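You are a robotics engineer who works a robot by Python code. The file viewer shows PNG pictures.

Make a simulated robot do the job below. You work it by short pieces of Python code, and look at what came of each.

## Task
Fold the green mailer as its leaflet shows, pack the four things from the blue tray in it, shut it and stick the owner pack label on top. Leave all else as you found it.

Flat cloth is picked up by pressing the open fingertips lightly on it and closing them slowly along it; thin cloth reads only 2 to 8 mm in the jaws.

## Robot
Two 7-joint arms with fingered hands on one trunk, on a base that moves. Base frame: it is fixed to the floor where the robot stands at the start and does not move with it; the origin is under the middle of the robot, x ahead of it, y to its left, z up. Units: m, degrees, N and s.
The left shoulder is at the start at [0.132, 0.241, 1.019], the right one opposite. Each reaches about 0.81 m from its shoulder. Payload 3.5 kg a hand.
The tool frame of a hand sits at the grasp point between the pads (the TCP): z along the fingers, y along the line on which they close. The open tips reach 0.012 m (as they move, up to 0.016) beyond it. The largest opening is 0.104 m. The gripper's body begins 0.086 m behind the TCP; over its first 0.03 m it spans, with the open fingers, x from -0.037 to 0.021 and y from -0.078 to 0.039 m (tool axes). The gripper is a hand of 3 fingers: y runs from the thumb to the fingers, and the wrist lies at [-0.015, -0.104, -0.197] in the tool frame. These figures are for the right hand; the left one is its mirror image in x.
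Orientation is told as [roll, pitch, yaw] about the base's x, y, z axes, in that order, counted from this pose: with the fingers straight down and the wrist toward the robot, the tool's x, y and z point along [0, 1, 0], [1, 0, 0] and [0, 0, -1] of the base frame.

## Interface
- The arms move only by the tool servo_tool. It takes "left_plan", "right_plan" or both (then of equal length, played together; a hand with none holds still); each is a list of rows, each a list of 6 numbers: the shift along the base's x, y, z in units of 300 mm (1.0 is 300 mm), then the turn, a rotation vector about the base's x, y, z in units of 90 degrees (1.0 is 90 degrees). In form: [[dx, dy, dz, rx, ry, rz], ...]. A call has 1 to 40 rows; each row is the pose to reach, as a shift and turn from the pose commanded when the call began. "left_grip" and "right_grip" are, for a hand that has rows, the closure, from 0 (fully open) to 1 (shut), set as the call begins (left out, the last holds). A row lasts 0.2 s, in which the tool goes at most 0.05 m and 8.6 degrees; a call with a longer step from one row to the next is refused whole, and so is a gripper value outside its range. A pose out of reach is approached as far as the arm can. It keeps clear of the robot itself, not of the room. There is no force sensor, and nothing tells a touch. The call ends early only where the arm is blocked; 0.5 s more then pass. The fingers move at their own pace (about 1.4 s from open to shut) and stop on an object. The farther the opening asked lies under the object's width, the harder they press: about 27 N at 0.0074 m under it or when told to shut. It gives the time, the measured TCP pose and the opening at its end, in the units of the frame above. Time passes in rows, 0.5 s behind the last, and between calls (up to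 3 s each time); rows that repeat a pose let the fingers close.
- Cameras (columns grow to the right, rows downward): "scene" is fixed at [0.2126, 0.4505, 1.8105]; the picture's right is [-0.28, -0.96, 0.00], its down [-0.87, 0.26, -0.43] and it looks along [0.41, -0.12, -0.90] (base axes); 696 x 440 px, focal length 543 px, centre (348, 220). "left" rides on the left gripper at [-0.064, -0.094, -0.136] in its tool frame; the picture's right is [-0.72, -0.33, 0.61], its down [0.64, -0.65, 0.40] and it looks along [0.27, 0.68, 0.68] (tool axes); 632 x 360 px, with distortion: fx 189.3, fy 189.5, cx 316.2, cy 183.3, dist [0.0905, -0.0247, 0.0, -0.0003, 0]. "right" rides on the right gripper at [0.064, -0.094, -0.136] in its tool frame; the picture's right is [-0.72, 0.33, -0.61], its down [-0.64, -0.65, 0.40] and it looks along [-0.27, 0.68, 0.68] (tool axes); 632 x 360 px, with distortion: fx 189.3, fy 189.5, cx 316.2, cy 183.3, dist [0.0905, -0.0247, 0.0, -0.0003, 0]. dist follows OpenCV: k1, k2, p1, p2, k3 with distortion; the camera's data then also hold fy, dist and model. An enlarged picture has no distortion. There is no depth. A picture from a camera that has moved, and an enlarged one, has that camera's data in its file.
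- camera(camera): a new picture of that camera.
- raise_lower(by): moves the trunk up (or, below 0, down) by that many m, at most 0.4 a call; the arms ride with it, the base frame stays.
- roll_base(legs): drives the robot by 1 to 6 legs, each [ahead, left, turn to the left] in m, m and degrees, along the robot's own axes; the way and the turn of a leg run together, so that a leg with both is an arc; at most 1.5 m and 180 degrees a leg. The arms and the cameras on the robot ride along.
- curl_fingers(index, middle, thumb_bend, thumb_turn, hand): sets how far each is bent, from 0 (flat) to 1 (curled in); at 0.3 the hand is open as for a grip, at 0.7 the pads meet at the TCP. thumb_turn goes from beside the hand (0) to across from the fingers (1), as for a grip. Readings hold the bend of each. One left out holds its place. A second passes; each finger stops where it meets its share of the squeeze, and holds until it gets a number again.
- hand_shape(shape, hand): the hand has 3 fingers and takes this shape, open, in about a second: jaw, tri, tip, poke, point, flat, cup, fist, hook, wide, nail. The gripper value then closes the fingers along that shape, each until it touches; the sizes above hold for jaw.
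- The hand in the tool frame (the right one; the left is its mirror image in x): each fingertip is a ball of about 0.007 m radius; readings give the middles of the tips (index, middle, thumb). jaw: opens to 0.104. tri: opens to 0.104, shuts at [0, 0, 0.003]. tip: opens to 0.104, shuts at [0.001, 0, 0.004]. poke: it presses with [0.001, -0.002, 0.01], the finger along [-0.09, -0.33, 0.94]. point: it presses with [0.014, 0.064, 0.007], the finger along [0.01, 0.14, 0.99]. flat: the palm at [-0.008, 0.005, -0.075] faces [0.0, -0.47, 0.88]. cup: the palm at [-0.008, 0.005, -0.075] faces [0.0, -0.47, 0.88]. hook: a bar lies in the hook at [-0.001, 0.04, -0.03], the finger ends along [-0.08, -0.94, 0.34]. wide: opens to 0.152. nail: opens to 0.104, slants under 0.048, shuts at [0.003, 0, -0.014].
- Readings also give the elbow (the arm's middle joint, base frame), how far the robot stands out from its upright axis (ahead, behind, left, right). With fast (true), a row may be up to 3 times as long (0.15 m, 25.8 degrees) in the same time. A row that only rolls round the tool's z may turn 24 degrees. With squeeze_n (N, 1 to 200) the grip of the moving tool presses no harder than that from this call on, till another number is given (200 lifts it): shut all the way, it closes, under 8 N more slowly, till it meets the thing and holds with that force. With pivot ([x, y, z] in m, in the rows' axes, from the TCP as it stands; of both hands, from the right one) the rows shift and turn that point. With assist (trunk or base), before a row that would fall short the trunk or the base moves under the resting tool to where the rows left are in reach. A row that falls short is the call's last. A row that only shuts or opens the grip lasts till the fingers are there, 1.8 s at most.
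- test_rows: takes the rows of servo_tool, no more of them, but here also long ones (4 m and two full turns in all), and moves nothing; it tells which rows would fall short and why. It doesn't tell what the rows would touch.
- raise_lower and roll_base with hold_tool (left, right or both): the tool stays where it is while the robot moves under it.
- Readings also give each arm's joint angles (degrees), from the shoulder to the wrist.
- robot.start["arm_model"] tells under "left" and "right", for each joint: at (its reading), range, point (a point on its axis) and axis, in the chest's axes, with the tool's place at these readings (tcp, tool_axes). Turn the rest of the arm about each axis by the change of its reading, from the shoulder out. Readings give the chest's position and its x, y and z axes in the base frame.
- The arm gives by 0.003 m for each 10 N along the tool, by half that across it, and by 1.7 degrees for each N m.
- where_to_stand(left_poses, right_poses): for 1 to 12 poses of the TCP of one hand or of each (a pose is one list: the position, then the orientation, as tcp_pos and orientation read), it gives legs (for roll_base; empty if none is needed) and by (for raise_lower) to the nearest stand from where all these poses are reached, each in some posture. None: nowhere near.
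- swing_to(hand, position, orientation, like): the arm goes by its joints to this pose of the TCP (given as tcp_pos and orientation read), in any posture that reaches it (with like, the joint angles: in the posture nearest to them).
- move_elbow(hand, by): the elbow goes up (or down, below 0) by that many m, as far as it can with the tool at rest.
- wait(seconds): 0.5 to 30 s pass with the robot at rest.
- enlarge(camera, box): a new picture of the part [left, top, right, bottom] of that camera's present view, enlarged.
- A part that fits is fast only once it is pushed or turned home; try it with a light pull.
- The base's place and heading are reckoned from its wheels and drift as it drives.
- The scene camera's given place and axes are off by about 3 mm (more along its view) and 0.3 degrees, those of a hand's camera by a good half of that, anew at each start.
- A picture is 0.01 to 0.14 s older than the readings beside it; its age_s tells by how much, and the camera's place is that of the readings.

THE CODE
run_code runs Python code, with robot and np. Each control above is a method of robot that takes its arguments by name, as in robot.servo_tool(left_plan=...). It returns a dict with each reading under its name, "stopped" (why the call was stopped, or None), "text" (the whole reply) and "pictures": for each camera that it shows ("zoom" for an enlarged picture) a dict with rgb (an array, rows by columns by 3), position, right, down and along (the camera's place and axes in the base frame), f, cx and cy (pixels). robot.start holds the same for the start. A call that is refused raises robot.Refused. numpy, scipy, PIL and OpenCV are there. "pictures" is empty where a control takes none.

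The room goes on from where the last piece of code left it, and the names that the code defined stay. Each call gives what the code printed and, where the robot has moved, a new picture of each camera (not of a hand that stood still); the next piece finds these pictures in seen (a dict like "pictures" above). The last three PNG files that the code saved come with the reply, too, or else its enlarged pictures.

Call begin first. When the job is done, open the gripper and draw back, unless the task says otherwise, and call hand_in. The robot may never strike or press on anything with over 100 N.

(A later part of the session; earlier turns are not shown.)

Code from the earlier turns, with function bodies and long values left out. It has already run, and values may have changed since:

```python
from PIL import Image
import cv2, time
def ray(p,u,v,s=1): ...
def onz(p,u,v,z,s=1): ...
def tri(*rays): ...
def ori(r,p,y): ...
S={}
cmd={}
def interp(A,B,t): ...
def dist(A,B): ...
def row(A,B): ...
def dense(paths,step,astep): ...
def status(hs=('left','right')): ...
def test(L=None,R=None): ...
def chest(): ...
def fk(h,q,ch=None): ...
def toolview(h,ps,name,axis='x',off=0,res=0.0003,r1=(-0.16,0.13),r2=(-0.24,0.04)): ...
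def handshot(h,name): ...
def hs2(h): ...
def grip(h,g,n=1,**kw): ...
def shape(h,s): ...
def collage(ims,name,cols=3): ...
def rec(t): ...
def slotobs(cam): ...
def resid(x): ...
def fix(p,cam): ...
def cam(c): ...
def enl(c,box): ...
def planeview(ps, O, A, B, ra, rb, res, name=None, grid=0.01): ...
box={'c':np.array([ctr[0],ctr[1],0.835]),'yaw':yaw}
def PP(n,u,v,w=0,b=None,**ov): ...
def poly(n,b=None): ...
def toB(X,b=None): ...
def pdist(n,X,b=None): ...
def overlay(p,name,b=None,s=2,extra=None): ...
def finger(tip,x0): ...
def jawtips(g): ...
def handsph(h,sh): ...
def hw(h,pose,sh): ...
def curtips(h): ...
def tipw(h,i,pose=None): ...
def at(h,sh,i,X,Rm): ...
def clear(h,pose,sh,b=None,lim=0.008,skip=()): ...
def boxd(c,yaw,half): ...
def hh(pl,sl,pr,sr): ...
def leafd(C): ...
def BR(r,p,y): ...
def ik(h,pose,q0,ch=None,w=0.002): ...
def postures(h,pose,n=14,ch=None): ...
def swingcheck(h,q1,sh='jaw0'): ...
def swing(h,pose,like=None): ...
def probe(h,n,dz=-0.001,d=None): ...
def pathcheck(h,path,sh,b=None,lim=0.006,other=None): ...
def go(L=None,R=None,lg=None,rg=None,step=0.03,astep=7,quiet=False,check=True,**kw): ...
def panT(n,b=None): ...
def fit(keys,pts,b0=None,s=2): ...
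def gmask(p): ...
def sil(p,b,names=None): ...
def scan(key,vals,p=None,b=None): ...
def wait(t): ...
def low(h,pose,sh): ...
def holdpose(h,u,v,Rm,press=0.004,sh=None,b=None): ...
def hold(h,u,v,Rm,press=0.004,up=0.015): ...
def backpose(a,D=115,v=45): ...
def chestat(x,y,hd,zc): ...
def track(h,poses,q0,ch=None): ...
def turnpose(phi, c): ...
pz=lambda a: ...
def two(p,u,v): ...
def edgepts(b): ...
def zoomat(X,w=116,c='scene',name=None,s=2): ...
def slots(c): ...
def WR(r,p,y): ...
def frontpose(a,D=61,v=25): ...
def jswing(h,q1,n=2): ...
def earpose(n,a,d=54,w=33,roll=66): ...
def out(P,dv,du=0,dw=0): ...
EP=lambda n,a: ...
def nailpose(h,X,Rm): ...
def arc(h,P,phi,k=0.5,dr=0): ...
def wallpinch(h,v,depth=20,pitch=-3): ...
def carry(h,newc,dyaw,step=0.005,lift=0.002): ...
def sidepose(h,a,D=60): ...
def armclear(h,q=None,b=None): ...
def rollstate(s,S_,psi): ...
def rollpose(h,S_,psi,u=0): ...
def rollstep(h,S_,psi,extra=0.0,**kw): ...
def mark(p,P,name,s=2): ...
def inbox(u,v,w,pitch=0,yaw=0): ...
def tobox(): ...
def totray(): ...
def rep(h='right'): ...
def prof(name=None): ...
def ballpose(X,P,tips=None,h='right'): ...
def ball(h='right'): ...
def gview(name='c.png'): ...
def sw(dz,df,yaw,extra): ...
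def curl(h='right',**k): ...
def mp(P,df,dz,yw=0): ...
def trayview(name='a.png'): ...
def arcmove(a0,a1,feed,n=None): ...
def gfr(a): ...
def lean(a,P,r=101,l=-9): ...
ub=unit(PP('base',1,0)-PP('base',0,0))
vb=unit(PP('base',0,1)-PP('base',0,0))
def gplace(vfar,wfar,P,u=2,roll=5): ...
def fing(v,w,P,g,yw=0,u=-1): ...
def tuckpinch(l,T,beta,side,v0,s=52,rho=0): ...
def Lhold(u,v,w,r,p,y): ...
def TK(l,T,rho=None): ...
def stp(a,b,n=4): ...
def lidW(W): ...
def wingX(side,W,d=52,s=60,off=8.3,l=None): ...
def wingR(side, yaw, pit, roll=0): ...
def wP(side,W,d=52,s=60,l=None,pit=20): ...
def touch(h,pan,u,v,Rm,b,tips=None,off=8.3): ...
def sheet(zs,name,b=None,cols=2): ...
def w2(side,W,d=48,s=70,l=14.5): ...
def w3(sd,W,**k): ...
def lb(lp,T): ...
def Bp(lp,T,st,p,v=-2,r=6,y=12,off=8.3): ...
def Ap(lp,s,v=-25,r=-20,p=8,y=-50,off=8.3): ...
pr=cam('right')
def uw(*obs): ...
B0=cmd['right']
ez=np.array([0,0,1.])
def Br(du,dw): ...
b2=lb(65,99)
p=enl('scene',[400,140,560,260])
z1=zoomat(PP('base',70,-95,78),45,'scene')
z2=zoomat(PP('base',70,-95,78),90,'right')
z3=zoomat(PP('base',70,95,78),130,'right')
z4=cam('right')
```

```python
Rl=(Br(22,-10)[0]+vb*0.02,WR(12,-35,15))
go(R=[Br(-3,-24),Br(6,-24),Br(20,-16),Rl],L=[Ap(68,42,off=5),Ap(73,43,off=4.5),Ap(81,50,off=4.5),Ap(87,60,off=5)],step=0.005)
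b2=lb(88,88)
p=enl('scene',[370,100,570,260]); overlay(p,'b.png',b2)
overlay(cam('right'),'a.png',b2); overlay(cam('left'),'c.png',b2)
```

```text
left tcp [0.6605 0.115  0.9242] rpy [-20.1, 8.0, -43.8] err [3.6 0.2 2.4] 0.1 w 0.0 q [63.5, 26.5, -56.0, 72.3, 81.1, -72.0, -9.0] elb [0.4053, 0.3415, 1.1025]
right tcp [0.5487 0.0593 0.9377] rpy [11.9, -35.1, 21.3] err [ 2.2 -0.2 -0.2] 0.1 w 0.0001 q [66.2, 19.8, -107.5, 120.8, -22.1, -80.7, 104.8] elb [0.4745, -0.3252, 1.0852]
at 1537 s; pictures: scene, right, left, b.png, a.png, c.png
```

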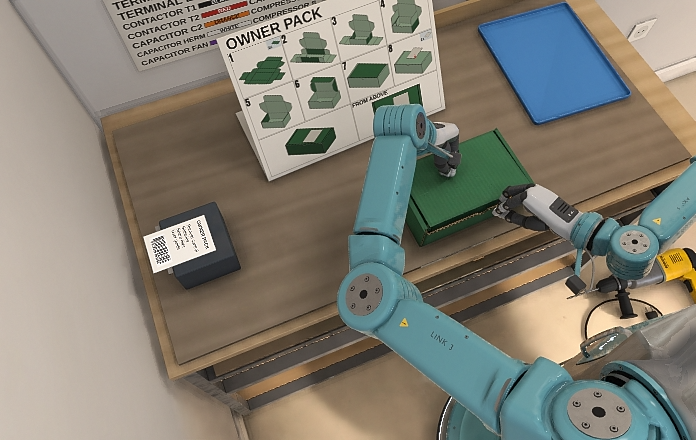

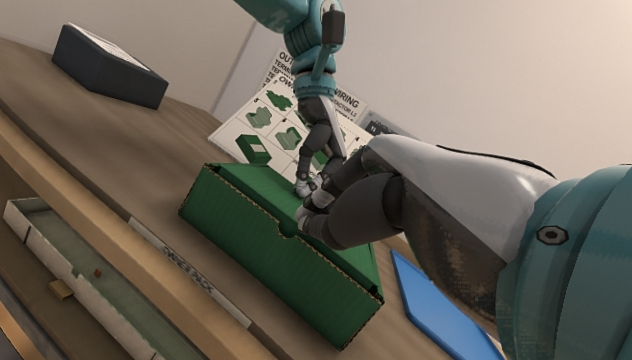

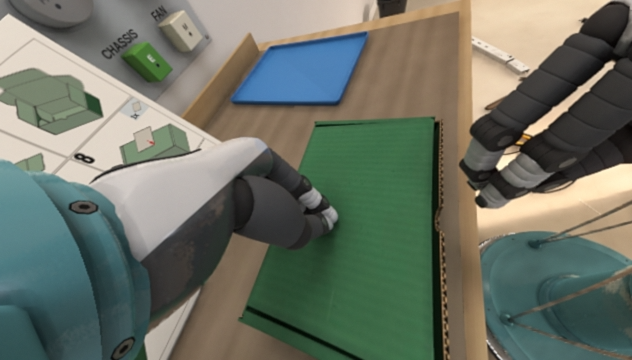

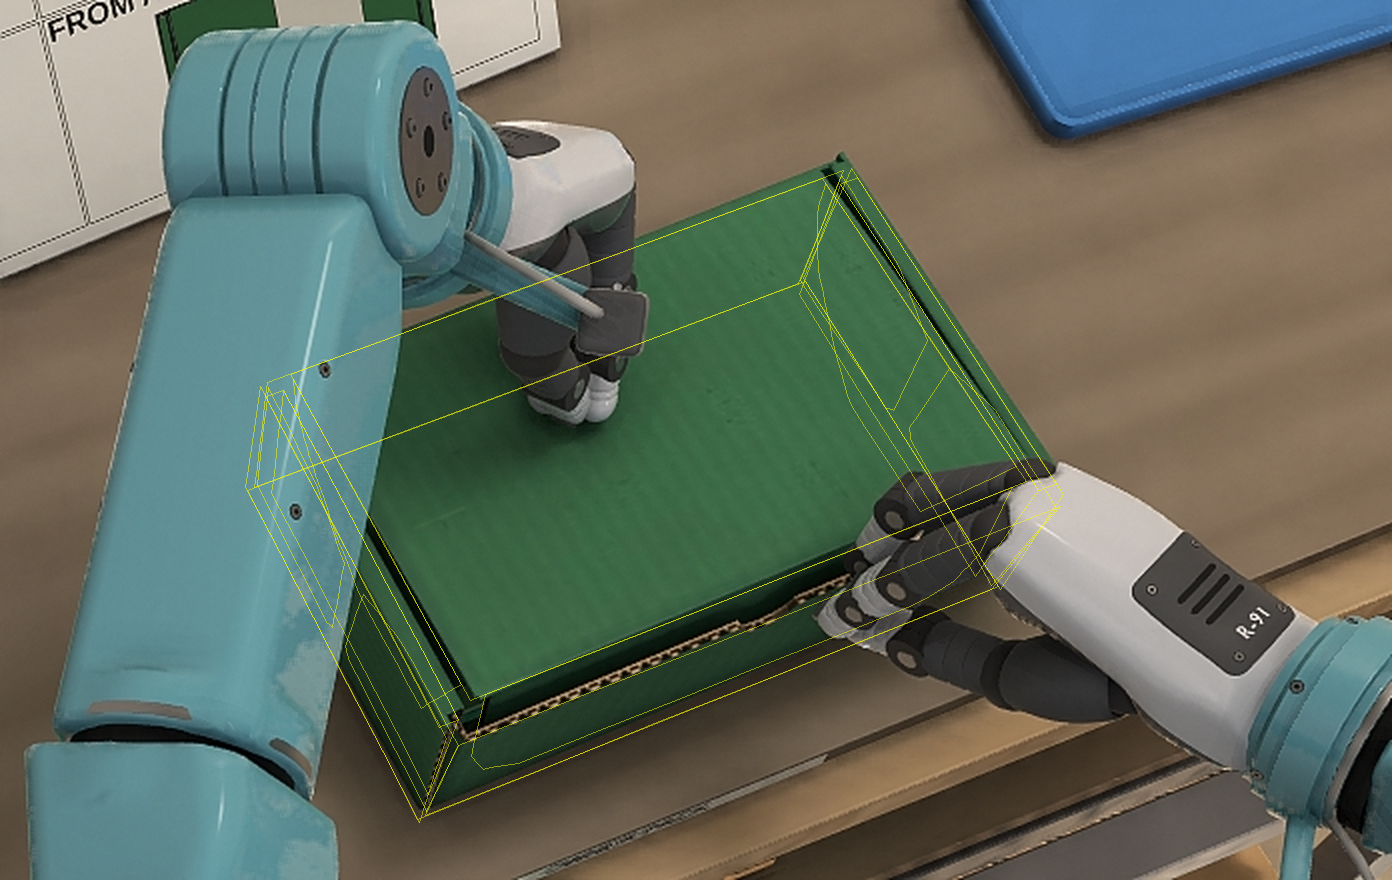

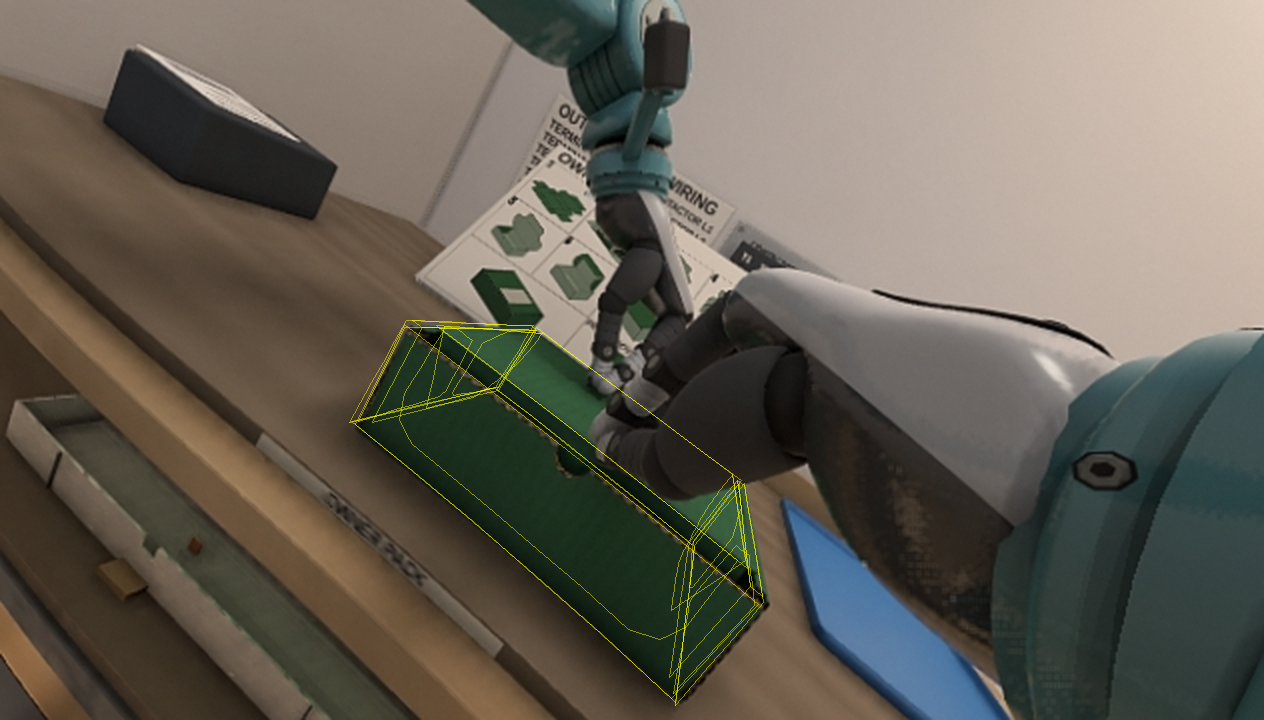

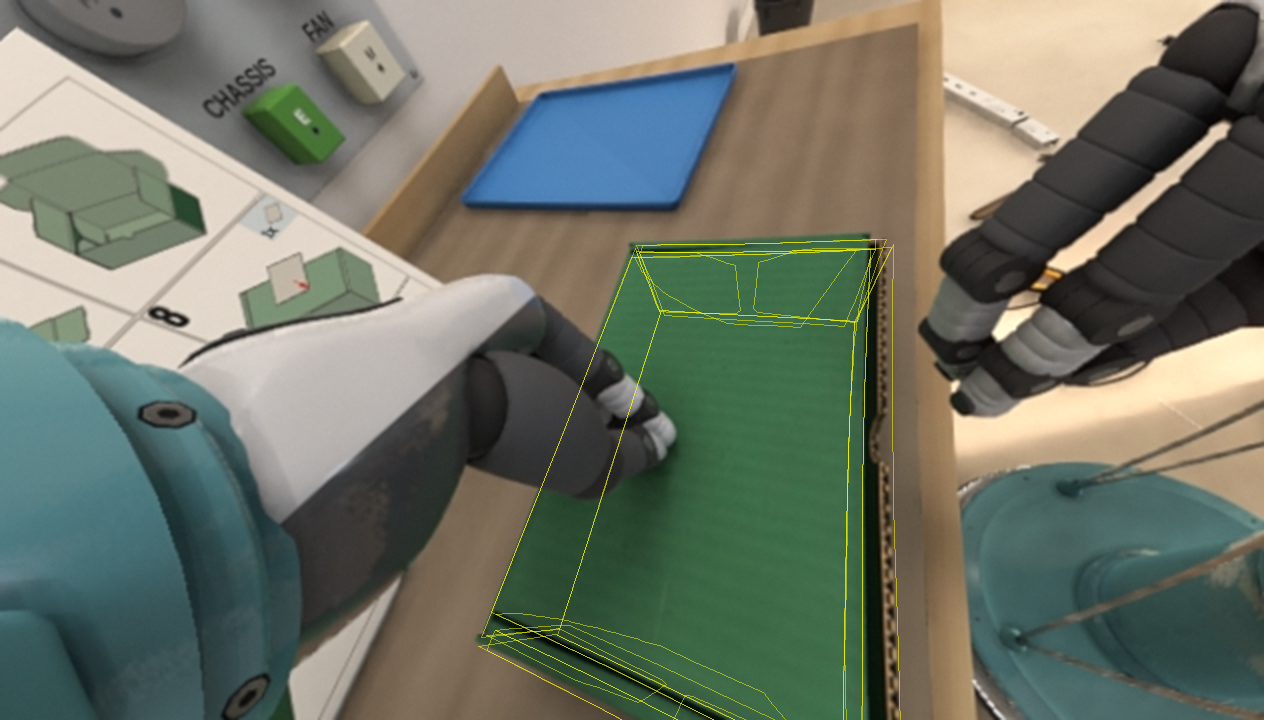

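```python
go(L=Ap(89,80,off=5.5),step=0.005)
probe('left',4,-0.0012)
z1=zoomat(PP('base',65,-95,70),45,'scene'); z2=zoomat(PP('base',65,-95,70),90,'right'); z3=zoomat(PP('base',65,95,70),130,'right'); z4=zoomat(PP('base',50,100,70),100,'left')
sheet([z1,z2,z3,z4],'c.png')
```

```text
left tcp [0.639  0.1119 0.9225] rpy [-20.0, 8.1, -43.8] err [ 2.4 -0.7  1.6] 0.1 w 0.0 q [61.0, 29.6, -56.0, 79.6, 80.1, -71.4, -5.0] elb [0.3929, 0.3576, 1.0935]
[0.6366 0.1126 0.9197] [ 1.4 -0.6  1. ] [-0.   0.1  0. ] tipz [0.9189 0.9151 0.9196] [[-0.0073, 0.0023, 0.0043], [0.0092, 0.0012, 0.0025], [0.0002, -0.0017, 0.0014]]
[0.6366 0.1126 0.9185] [2.5 0.5 0.7] [-0.1  0.2 -0.1] tipz [0.9174 0.9136 0.9181] [[-0.0073, 0.0023, 0.0043], [0.0092, 0.0012, 0.0025], [0.0002, -0.0017, 0.0014]]
[0.6366 0.1126 0.9173] [2.6 0.3 1.6] [-0.1  0.2 -0.1] tipz [0.9171 0.9134 0.9178] [[-0.0073, 0.0023, 0.0043], [0.0102, 0.0006, 0.0021], [0.0002, -0.0017, 0.0014]]
[0.6366 0.1126 0.9161] [ 1.9 -0.4  2. ] [-0.1  0.1 -0.1] tipz [0.9163 0.9126 0.917 ] [[-0.0073, 0.0023, 0.0043], [0.0102, 0.0006, 0.0021], [0.0002, -0.0017, 0.0014]]
at 1540 s; pictures: scene, left, c.png
```

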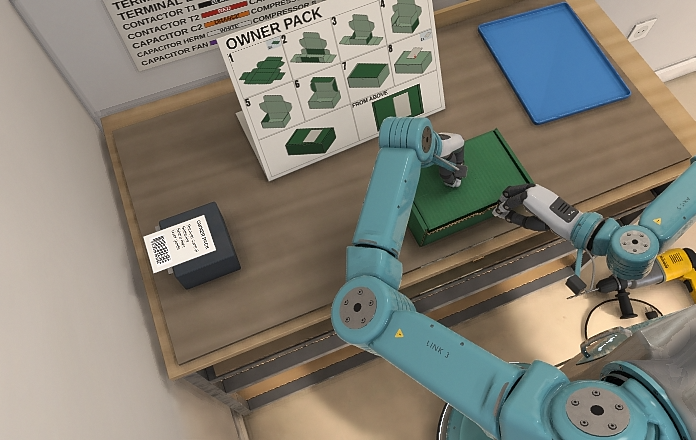

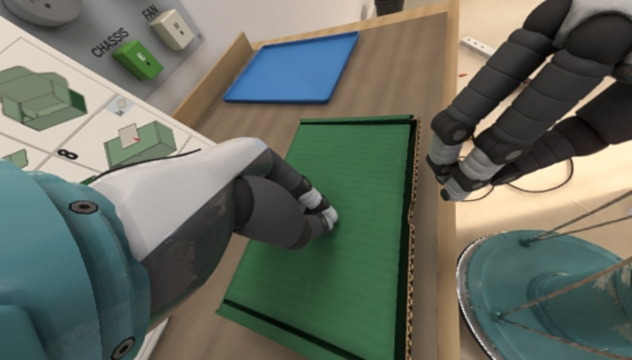

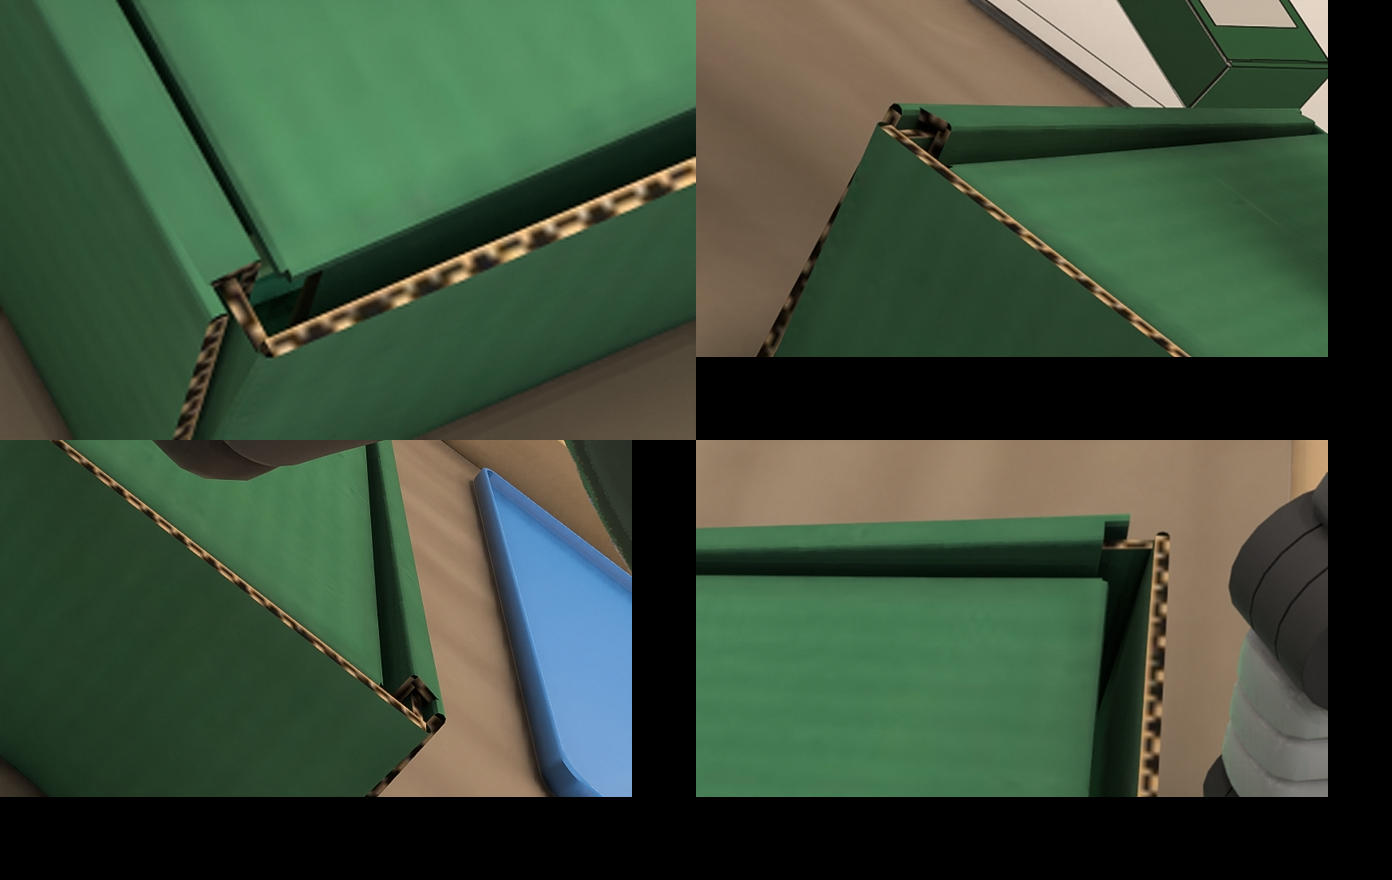

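```python
wait(30); wait(15)
go(L=(cmd['left'][0]+ez*0.012,cmd['left'][1]),step=0.002,quiet=True)
go(L=(cmd['left'][0]+ez*0.03,cmd['left'][1]),step=0.01)
wait(5)
z1=zoomat(PP('base',65,-95,70),45,'scene'); z2=zoomat(PP('base',65,-95,70),90,'right'); z3=zoomat(PP('base',65,95,70),130,'right'); z4=zoomat(PP('base',50,100,70),100,'left')
sheet([z1,z2,z3,z4],'c.png')
```

```text
left tcp [0.6385 0.1139 0.9587] rpy [-20.1, 8.1, -43.8] err [1.9 1.3 0.6] 0.1 w 0.0 q [63.8, 30.3, -54.6, 82.4, 81.2, -75.2, -1.8] elb [0.3976, 0.3627, 1.1059]
at 1592 s; pictures: scene, left, c.png
```

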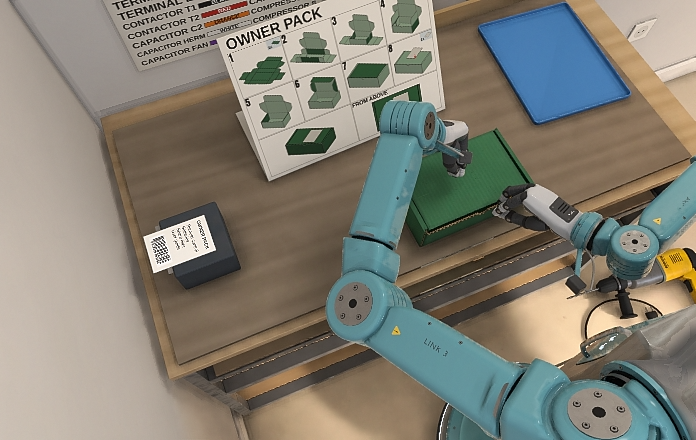

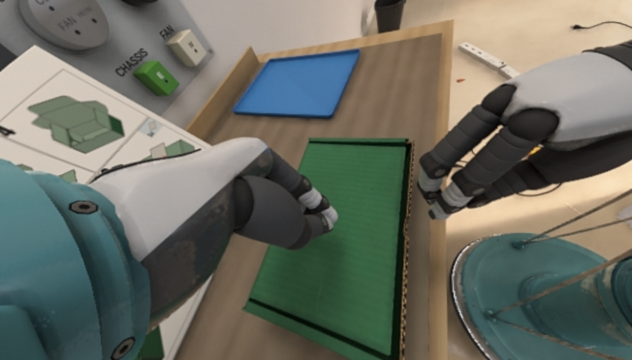

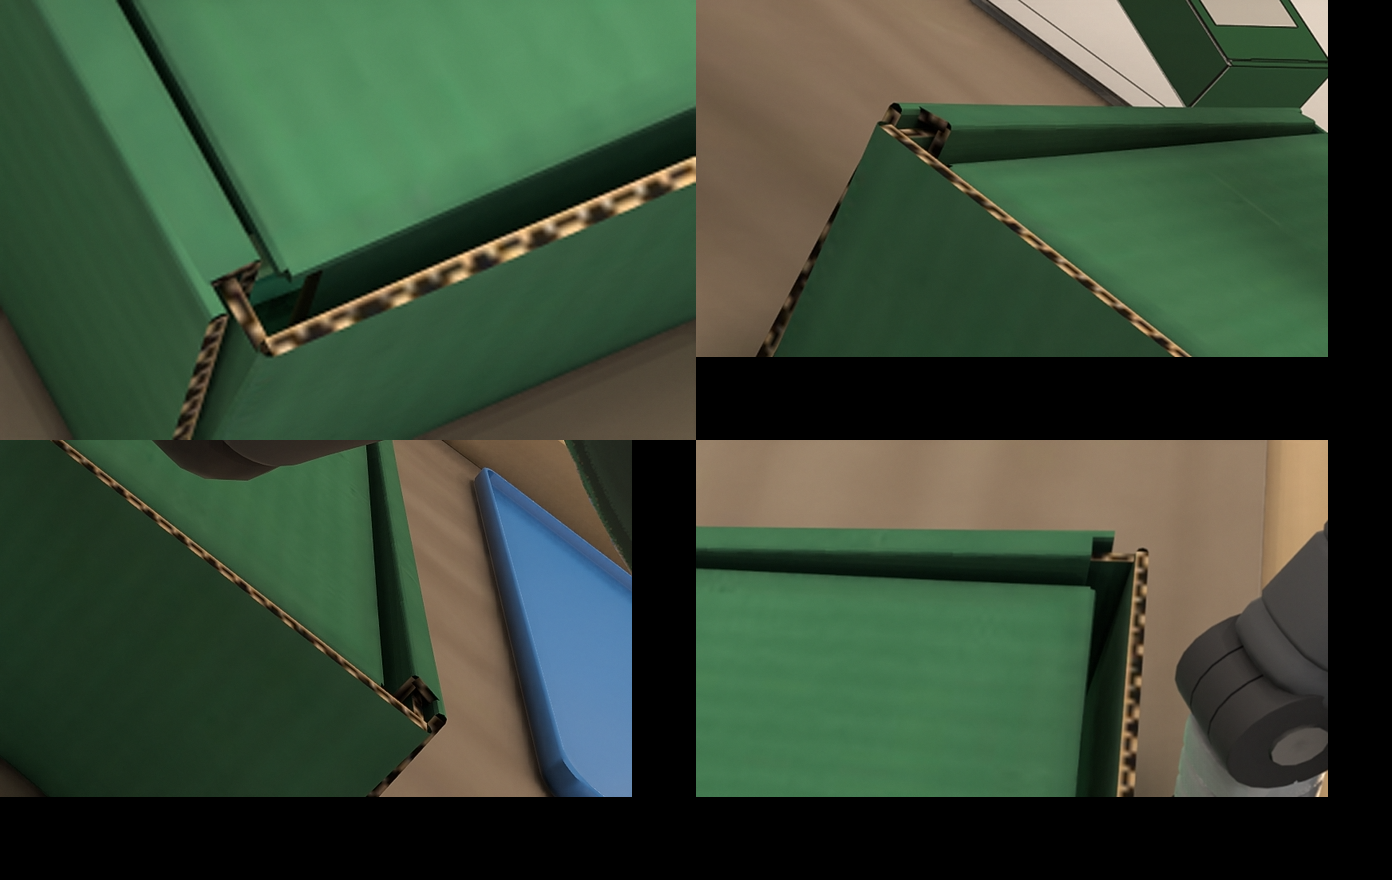

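```python
box.update(lid=93.5,tuck=83)
LP=[(cmd['left'][0]+ez*0.06,cmd['left'][1]),(np.array([0.56,0.36,1.05]),ori(0,-10,10))]
RP=[(cmd['right'][0]+ez*0.05+vb*0.03,WR(15,-25,15)),(PP('base',60,190,190),WR(30,-15,20))]
pathcheck('left',LP,'jaw1',lim=0.02,other='jaw1'); pathcheck('right',RP,'jaw1',lim=0.02)
go(L=LP,R=RP)
zs=enl('scene',[130,190,260,295]); Image.fromarray(np.asarray(zs['rgb']).astype(np.uint8)).resize((zs['rgb'].shape[1]*2,zs['rgb'].shape[0]*2),Image.LANCZOS).save('a.png')
zl=enl('scene',[365,75,440,140]); Image.fromarray(np.asarray(zl['rgb']).astype(np.uint8)).resize((zl['rgb'].shape[1]*2,zl['rgb'].shape[0]*2),Image.LANCZOS).save('b.png')
zb=enl('scene',[375,115,555,255]); overlay(zb,'c.png')
```

```text
left clear: {} (81, 'idxT', 'idx')
right clear: {} 
left tcp [0.5623 0.3592 1.0487] rpy [-0.2, -10.1, 9.9] err [ 2.3 -0.8 -1.3] 0.3 w 0.0 q [47.8, 84.1, -42.6, 131.7, 47.9, -63.8, 58.3] elb [0.1951, 0.5069, 1.215]
right tcp [ 0.6057 -0.1073  1.0237] rpy [29.9, -15.1, 26.1] err [ 1.9 -0.  -0.6] 0.2 w 0.0001 q [96.5, 63.1, -108.5, 125.6, 40.5, -21.7, 79.3] elb [0.4035, -0.5133, 1.2314]
at 1595 s; pictures: scene, right, left, a.png, b.png, c.png
```

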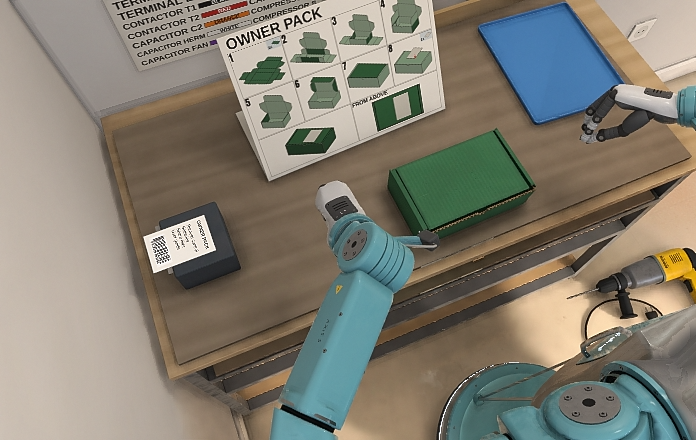

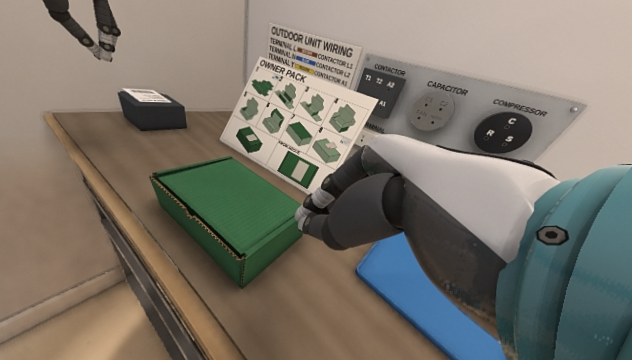

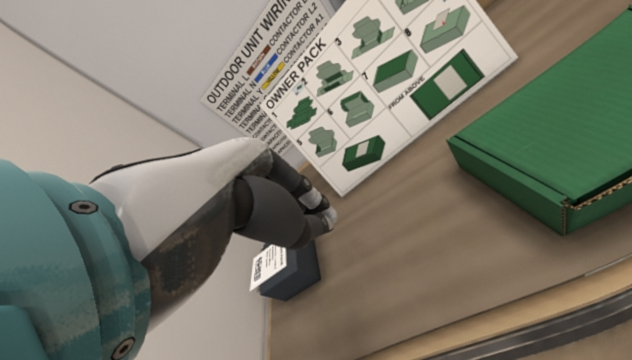

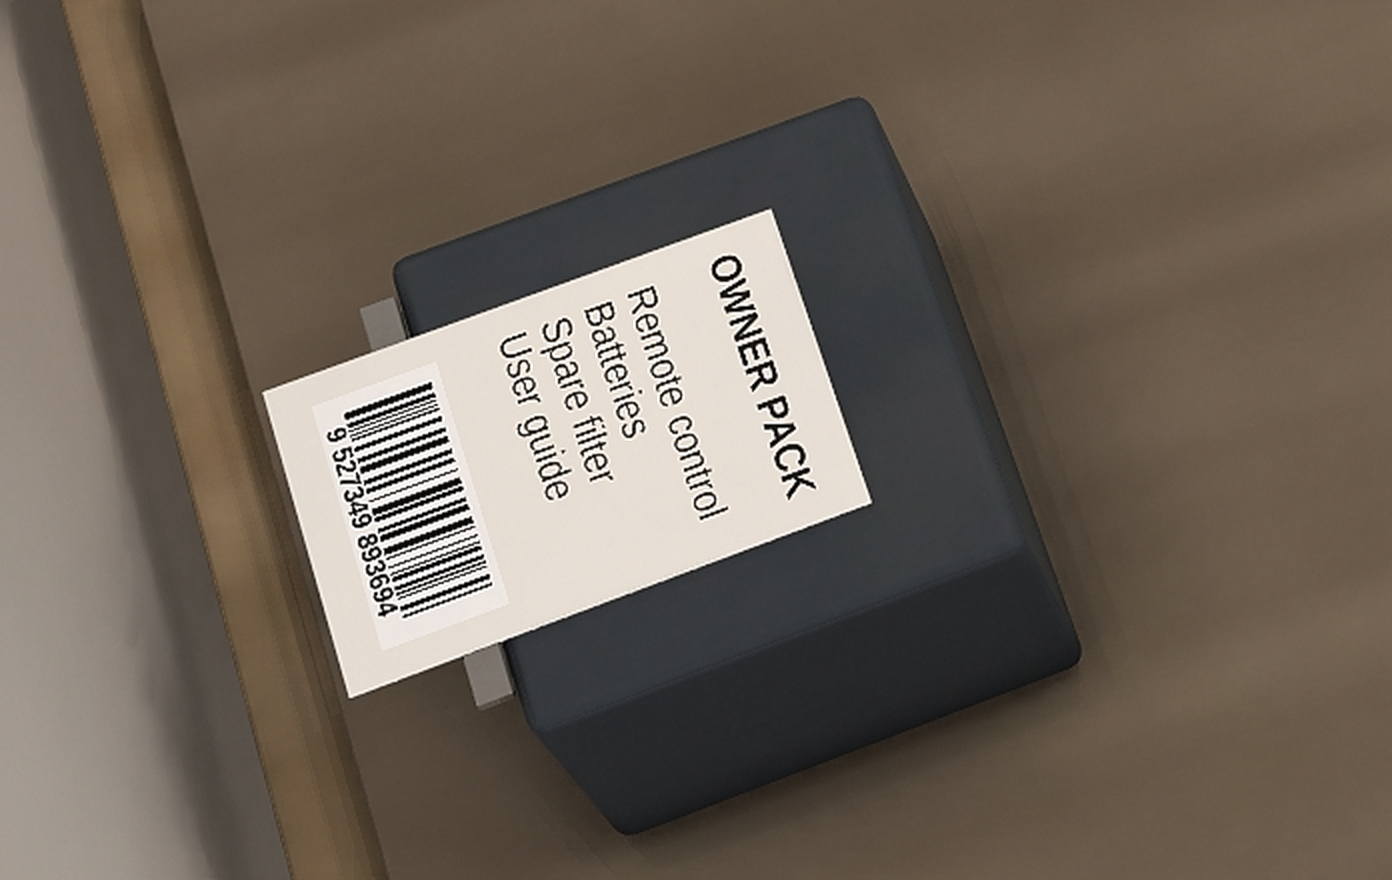

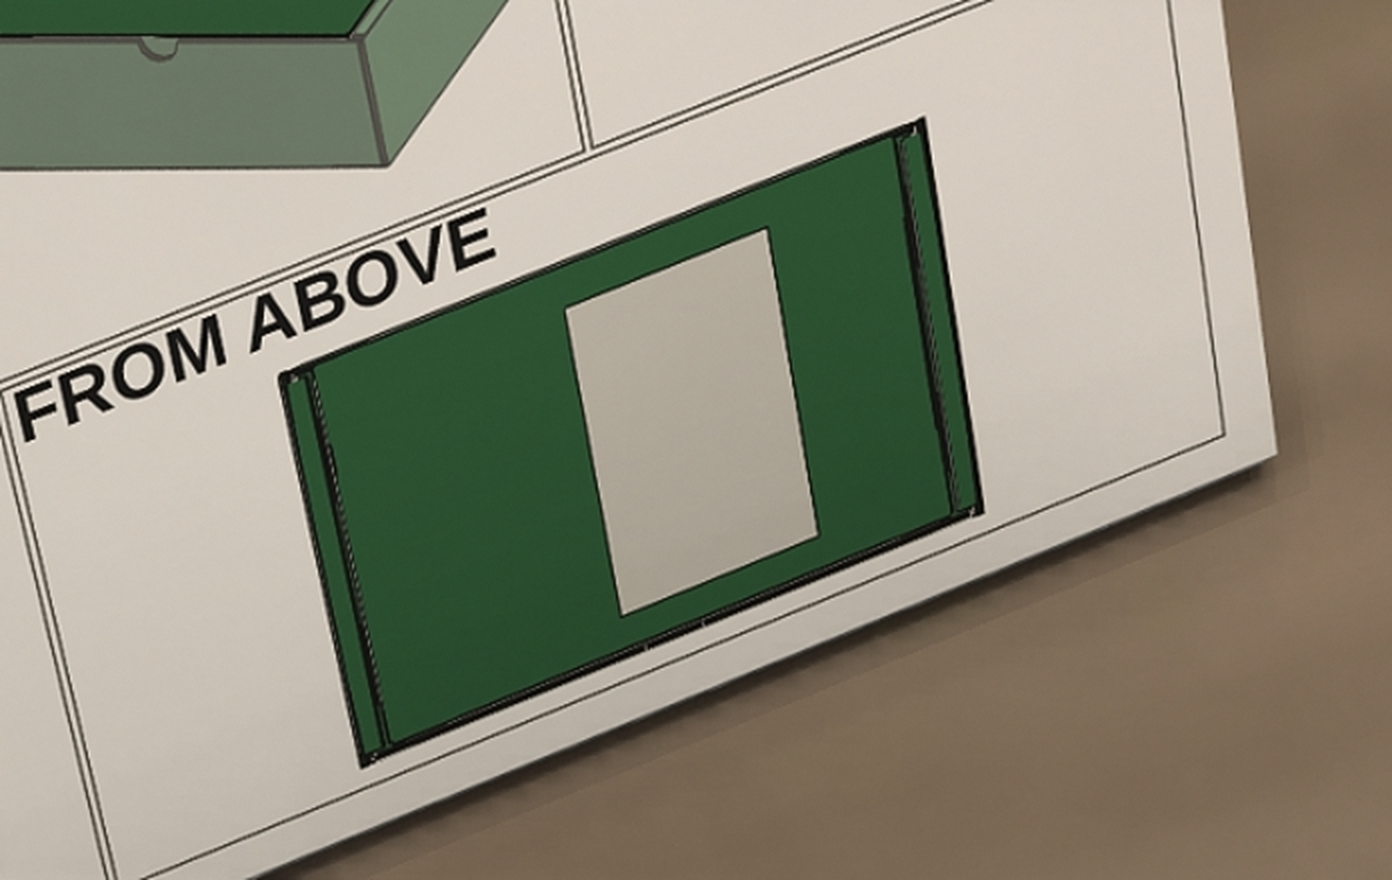

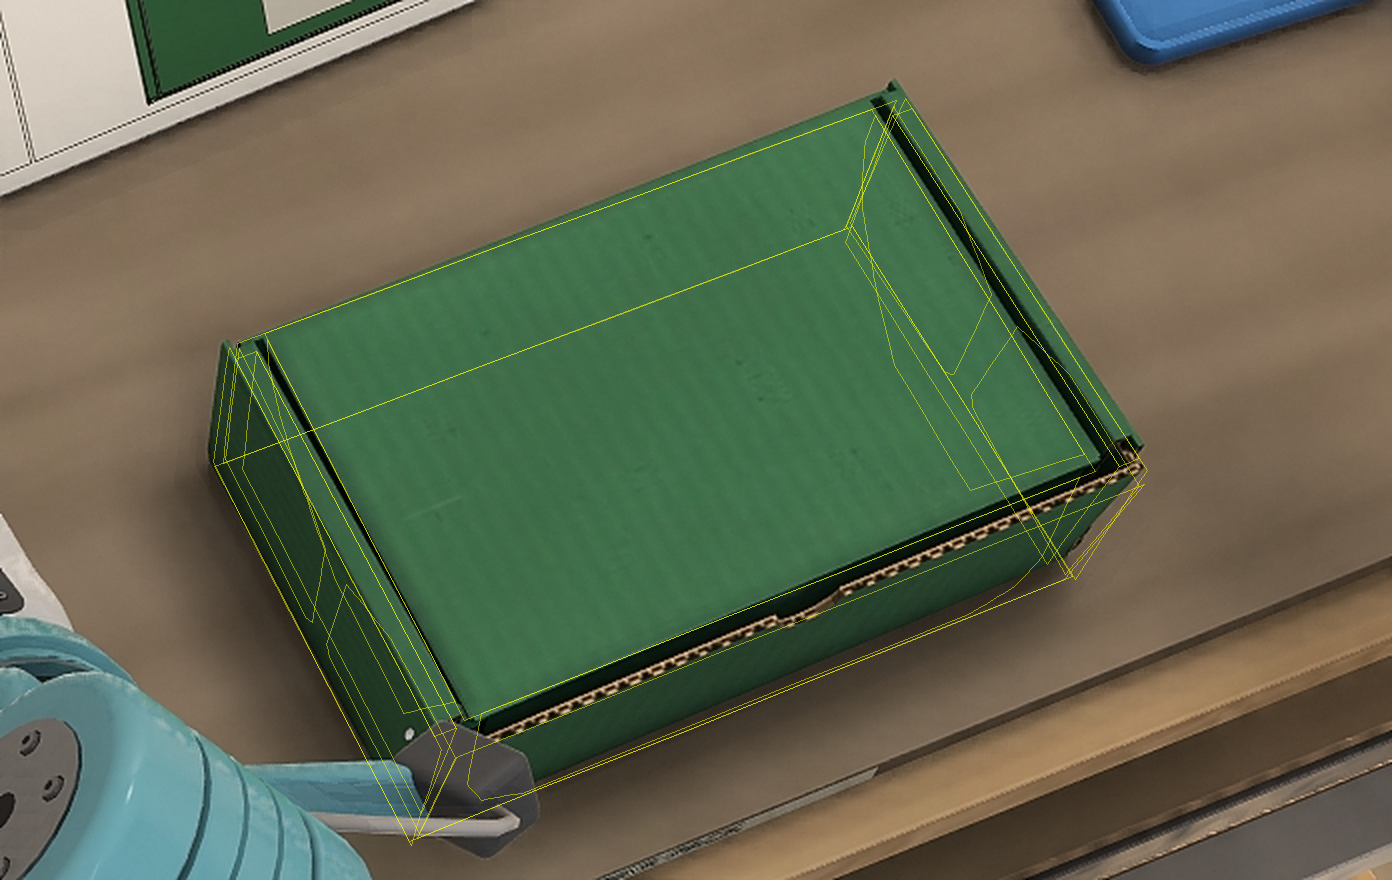

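```python
src=np.float32([[278,373],[925,116],[985,513],[360,769]]); dst=np.float32([[-121,-74],[121,-74],[121,74],[-121,74]])
Hm=cv2.getPerspectiveTransform(src,dst)
lab=cv2.perspectiveTransform(np.float32([[[565,309],[767,228],[819,535],[622,617]]]),Hm)[0]; print(lab.round(1),lab.mean(0))
print(cv2.perspectiveTransform(np.float32([[[316,370],[893,140],[950,515],[390,745],[646,648],[703,625]]]),Hm)[0].round(1))
LS=[(263,392),(772,209),(872,503),(349,698)]
for z in (0.89,0.903,0.915):
    Q=np.array([onz(zs,x,y,z,2) for x,y in LS]); print(z,Q[:,:2].round(4).tolist(),[round(float(np.linalg.norm(Q[i]-Q[(i+1)%4])),4) for i in range(4)])
zr=zoomat(np.array([0.673,0.62,0.88]),100,'right'); zl2=zoomat(np.array([0.673,0.63,0.88]),130,'left')
def sv(z,n): Image.fromarray(np.asarray(z['rgb']).astype(np.uint8)).resize((z['rgb'].shape[1]*2,z['rgb'].shape[0]*2),Image.LANCZOS).save(n)
sv(zr,'a.png'); sv(zl2,'b.png')
```

```text
[[-18.  -57.1]
 [ 58.2 -57.3]
 [ 58.6  57.5]
 [-17.7  58. ]] [20.2919  0.2851]
[[-107.9  -70. ]
 [ 108.2  -70.2]
 [ 107.9   69.5]
 [-108.7   69.8]
 [ -11.1   72.6]
 [  10.9   72.7]]
0.89 [[0.7089, 0.6961], [0.7213, 0.5799], [0.6439, 0.5718], [0.6315, 0.6879]] [0.1168, 0.0778, 0.1168, 0.0778]
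0.903 [[0.7019, 0.6926], [0.7141, 0.5781], [0.6379, 0.57], [0.6256, 0.6846]] [0.1152, 0.0767, 0.1152, 0.0768]
0.915 [[0.6955, 0.6895], [0.7075, 0.5764], [0.6322, 0.5685], [0.6201, 0.6815]] [0.1137, 0.0757, 0.1137, 0.0757]
at 1595 s; pictures: a.png, b.png
```

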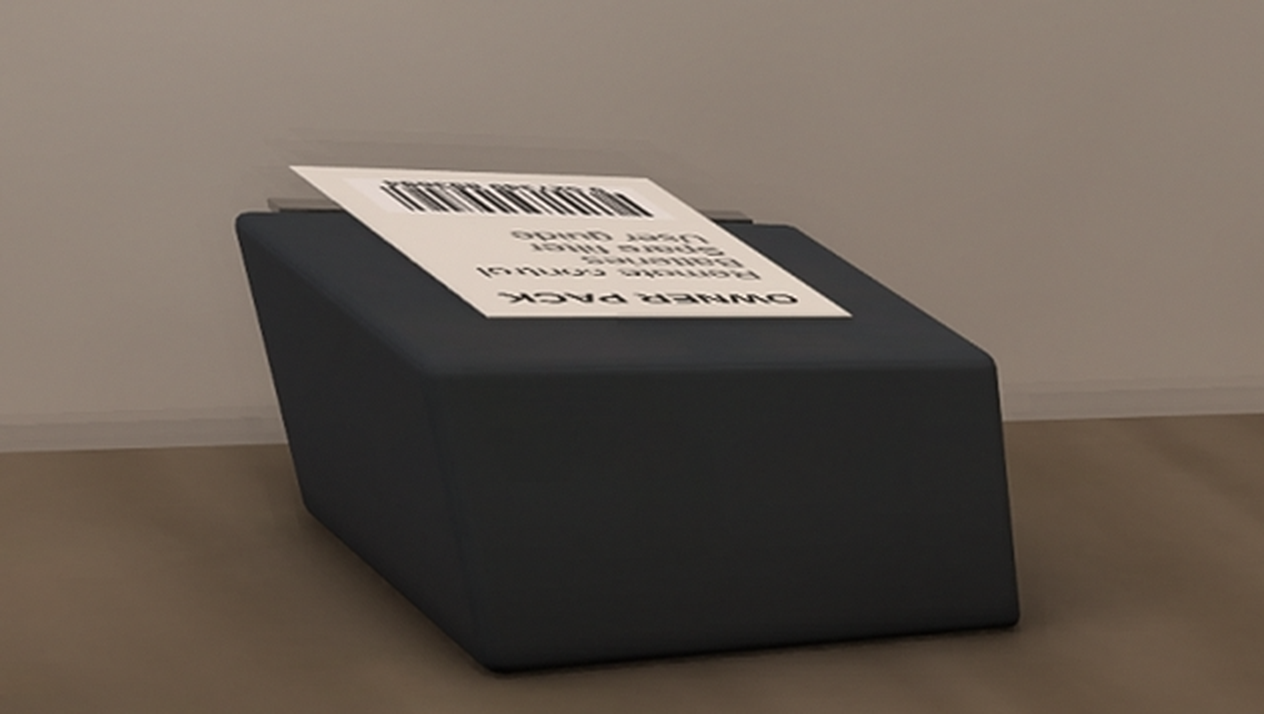

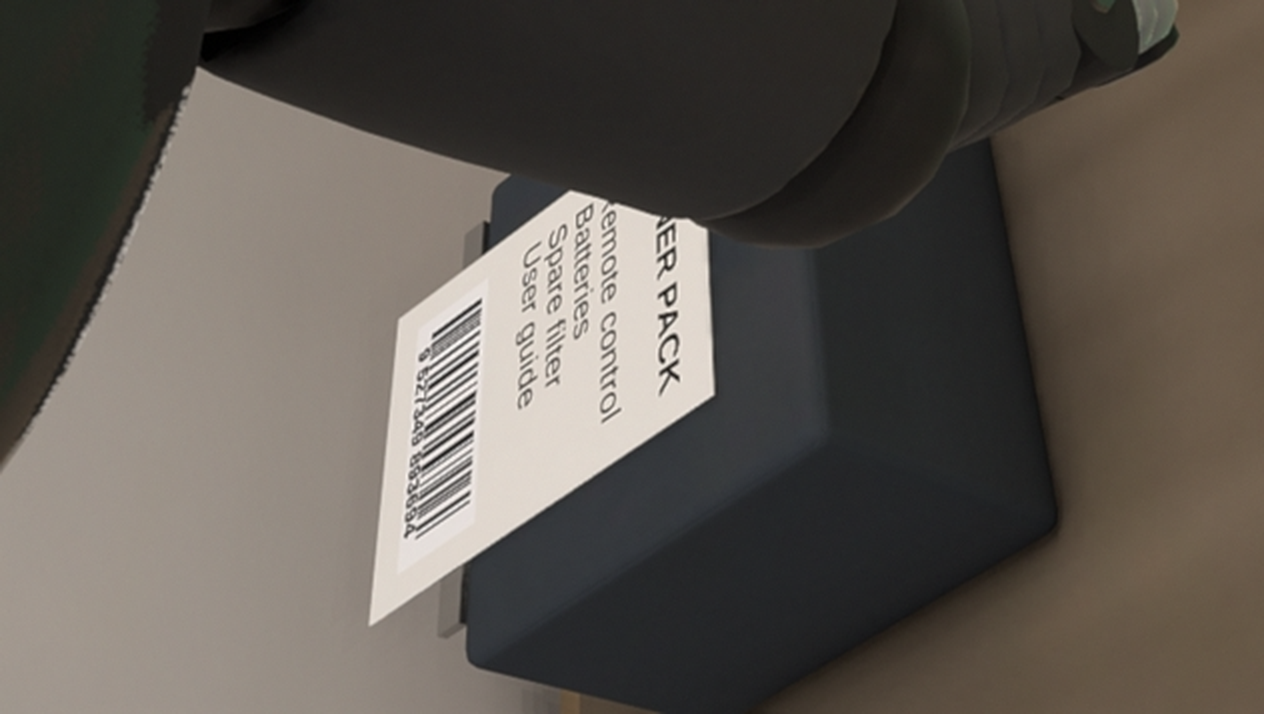

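```python
Lc=[]
for sp,rp,lp in [((263,392),(648,178),(399,318)),((772,209),(852,316),None),((872,503),(489,317),(715,395)),((349,698),(289,166),(369,626))]:
    rs=[ray(zs,*sp,2),ray(zr,*rp,2)]+([ray(zl2,*lp,2)] if lp else [])
    X,e=tri(*rs); Lc.append(X); print(X.round(4),e, tri(rs[0],rs[1])[0].round(4), tri(rs[0],rs[-1])[0].round(4))
Lc=np.array(Lc); print([round(float(np.linalg.norm(Lc[i]-Lc[(i+1)%4])),4) for i in range(4)])
for nm,sp,rp,lp in [('top near-left',(532,730),(238,214),(470,664)),('top near-right',(1025,545),(430,380),(828,440)),('top far-right',(865,98),(992,358),None),('top far-left',(393,264),(790,226),(494,184)),('bot near-right',(1078,662),(492,670),(1055,526)),('bar near out',(477,707),(268,200),(441,630)),('bar far out',(361,308),(718,203),(468,228))]:
    rs=[ray(zs,*sp,2),ray(zr,*rp,2)]+([ray(zl2,*lp,2)] if lp else [])
    X,e=tri(*rs); print(nm,X.round(4),e)
print(S['robot x, y, heading'],S['chest position'],S['stands out'],S['trunk travel left (down, up)'])
```

```text
[0.701  0.6912 0.9071] [0.0013, 0.0007, 0.0011] [0.7006 0.6915 0.9073] [0.7015 0.6917 0.9059]
[0.7125 0.5775 0.907 ] [0.0006, 0.0006] [0.7125 0.5775 0.907 ] [0.7125 0.5775 0.907 ]
[0.6369 0.5693 0.9068] [0.0008, 0.0007, 0.0005] [0.6367 0.5695 0.907 ] [0.637  0.5696 0.9059]
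[0.6248 0.6833 0.9072] [0.001, 0.0006, 0.0008] [0.6244 0.6835 0.9074] [0.625  0.6837 0.9063]
[0.1142, 0.0761, 0.1146, 0.0767]
top near-left [0.6077 0.6479 0.9046] [0.0011, 0.0011, 0.001]
top near-right [0.619  0.5405 0.9023] [0.0001, 0.0001, 0.0002]
top far-right [0.7355 0.5528 0.9048] [0.0007, 0.0007]
top far-left [0.725  0.6597 0.9051] [0.0015, 0.0007, 0.0019]
bot near-right [0.6187 0.5412 0.8328] [0.0005, 0.0004, 0.0004]
bar near out [0.616  0.6578 0.9057] [0.0014, 0.0007, 0.0016]
bar far out [0.713  0.6664 0.9083] [0.0015, 0.0027, 0.0035]
[0.1426, -0.0372, 5.7] [0.1776, -0.0359, 1.2405] [0.502, 0.24, 0.607, 0.565] [-0.334, 0.42]
at 1595 s; pictures: none, as the robot has not moved
```

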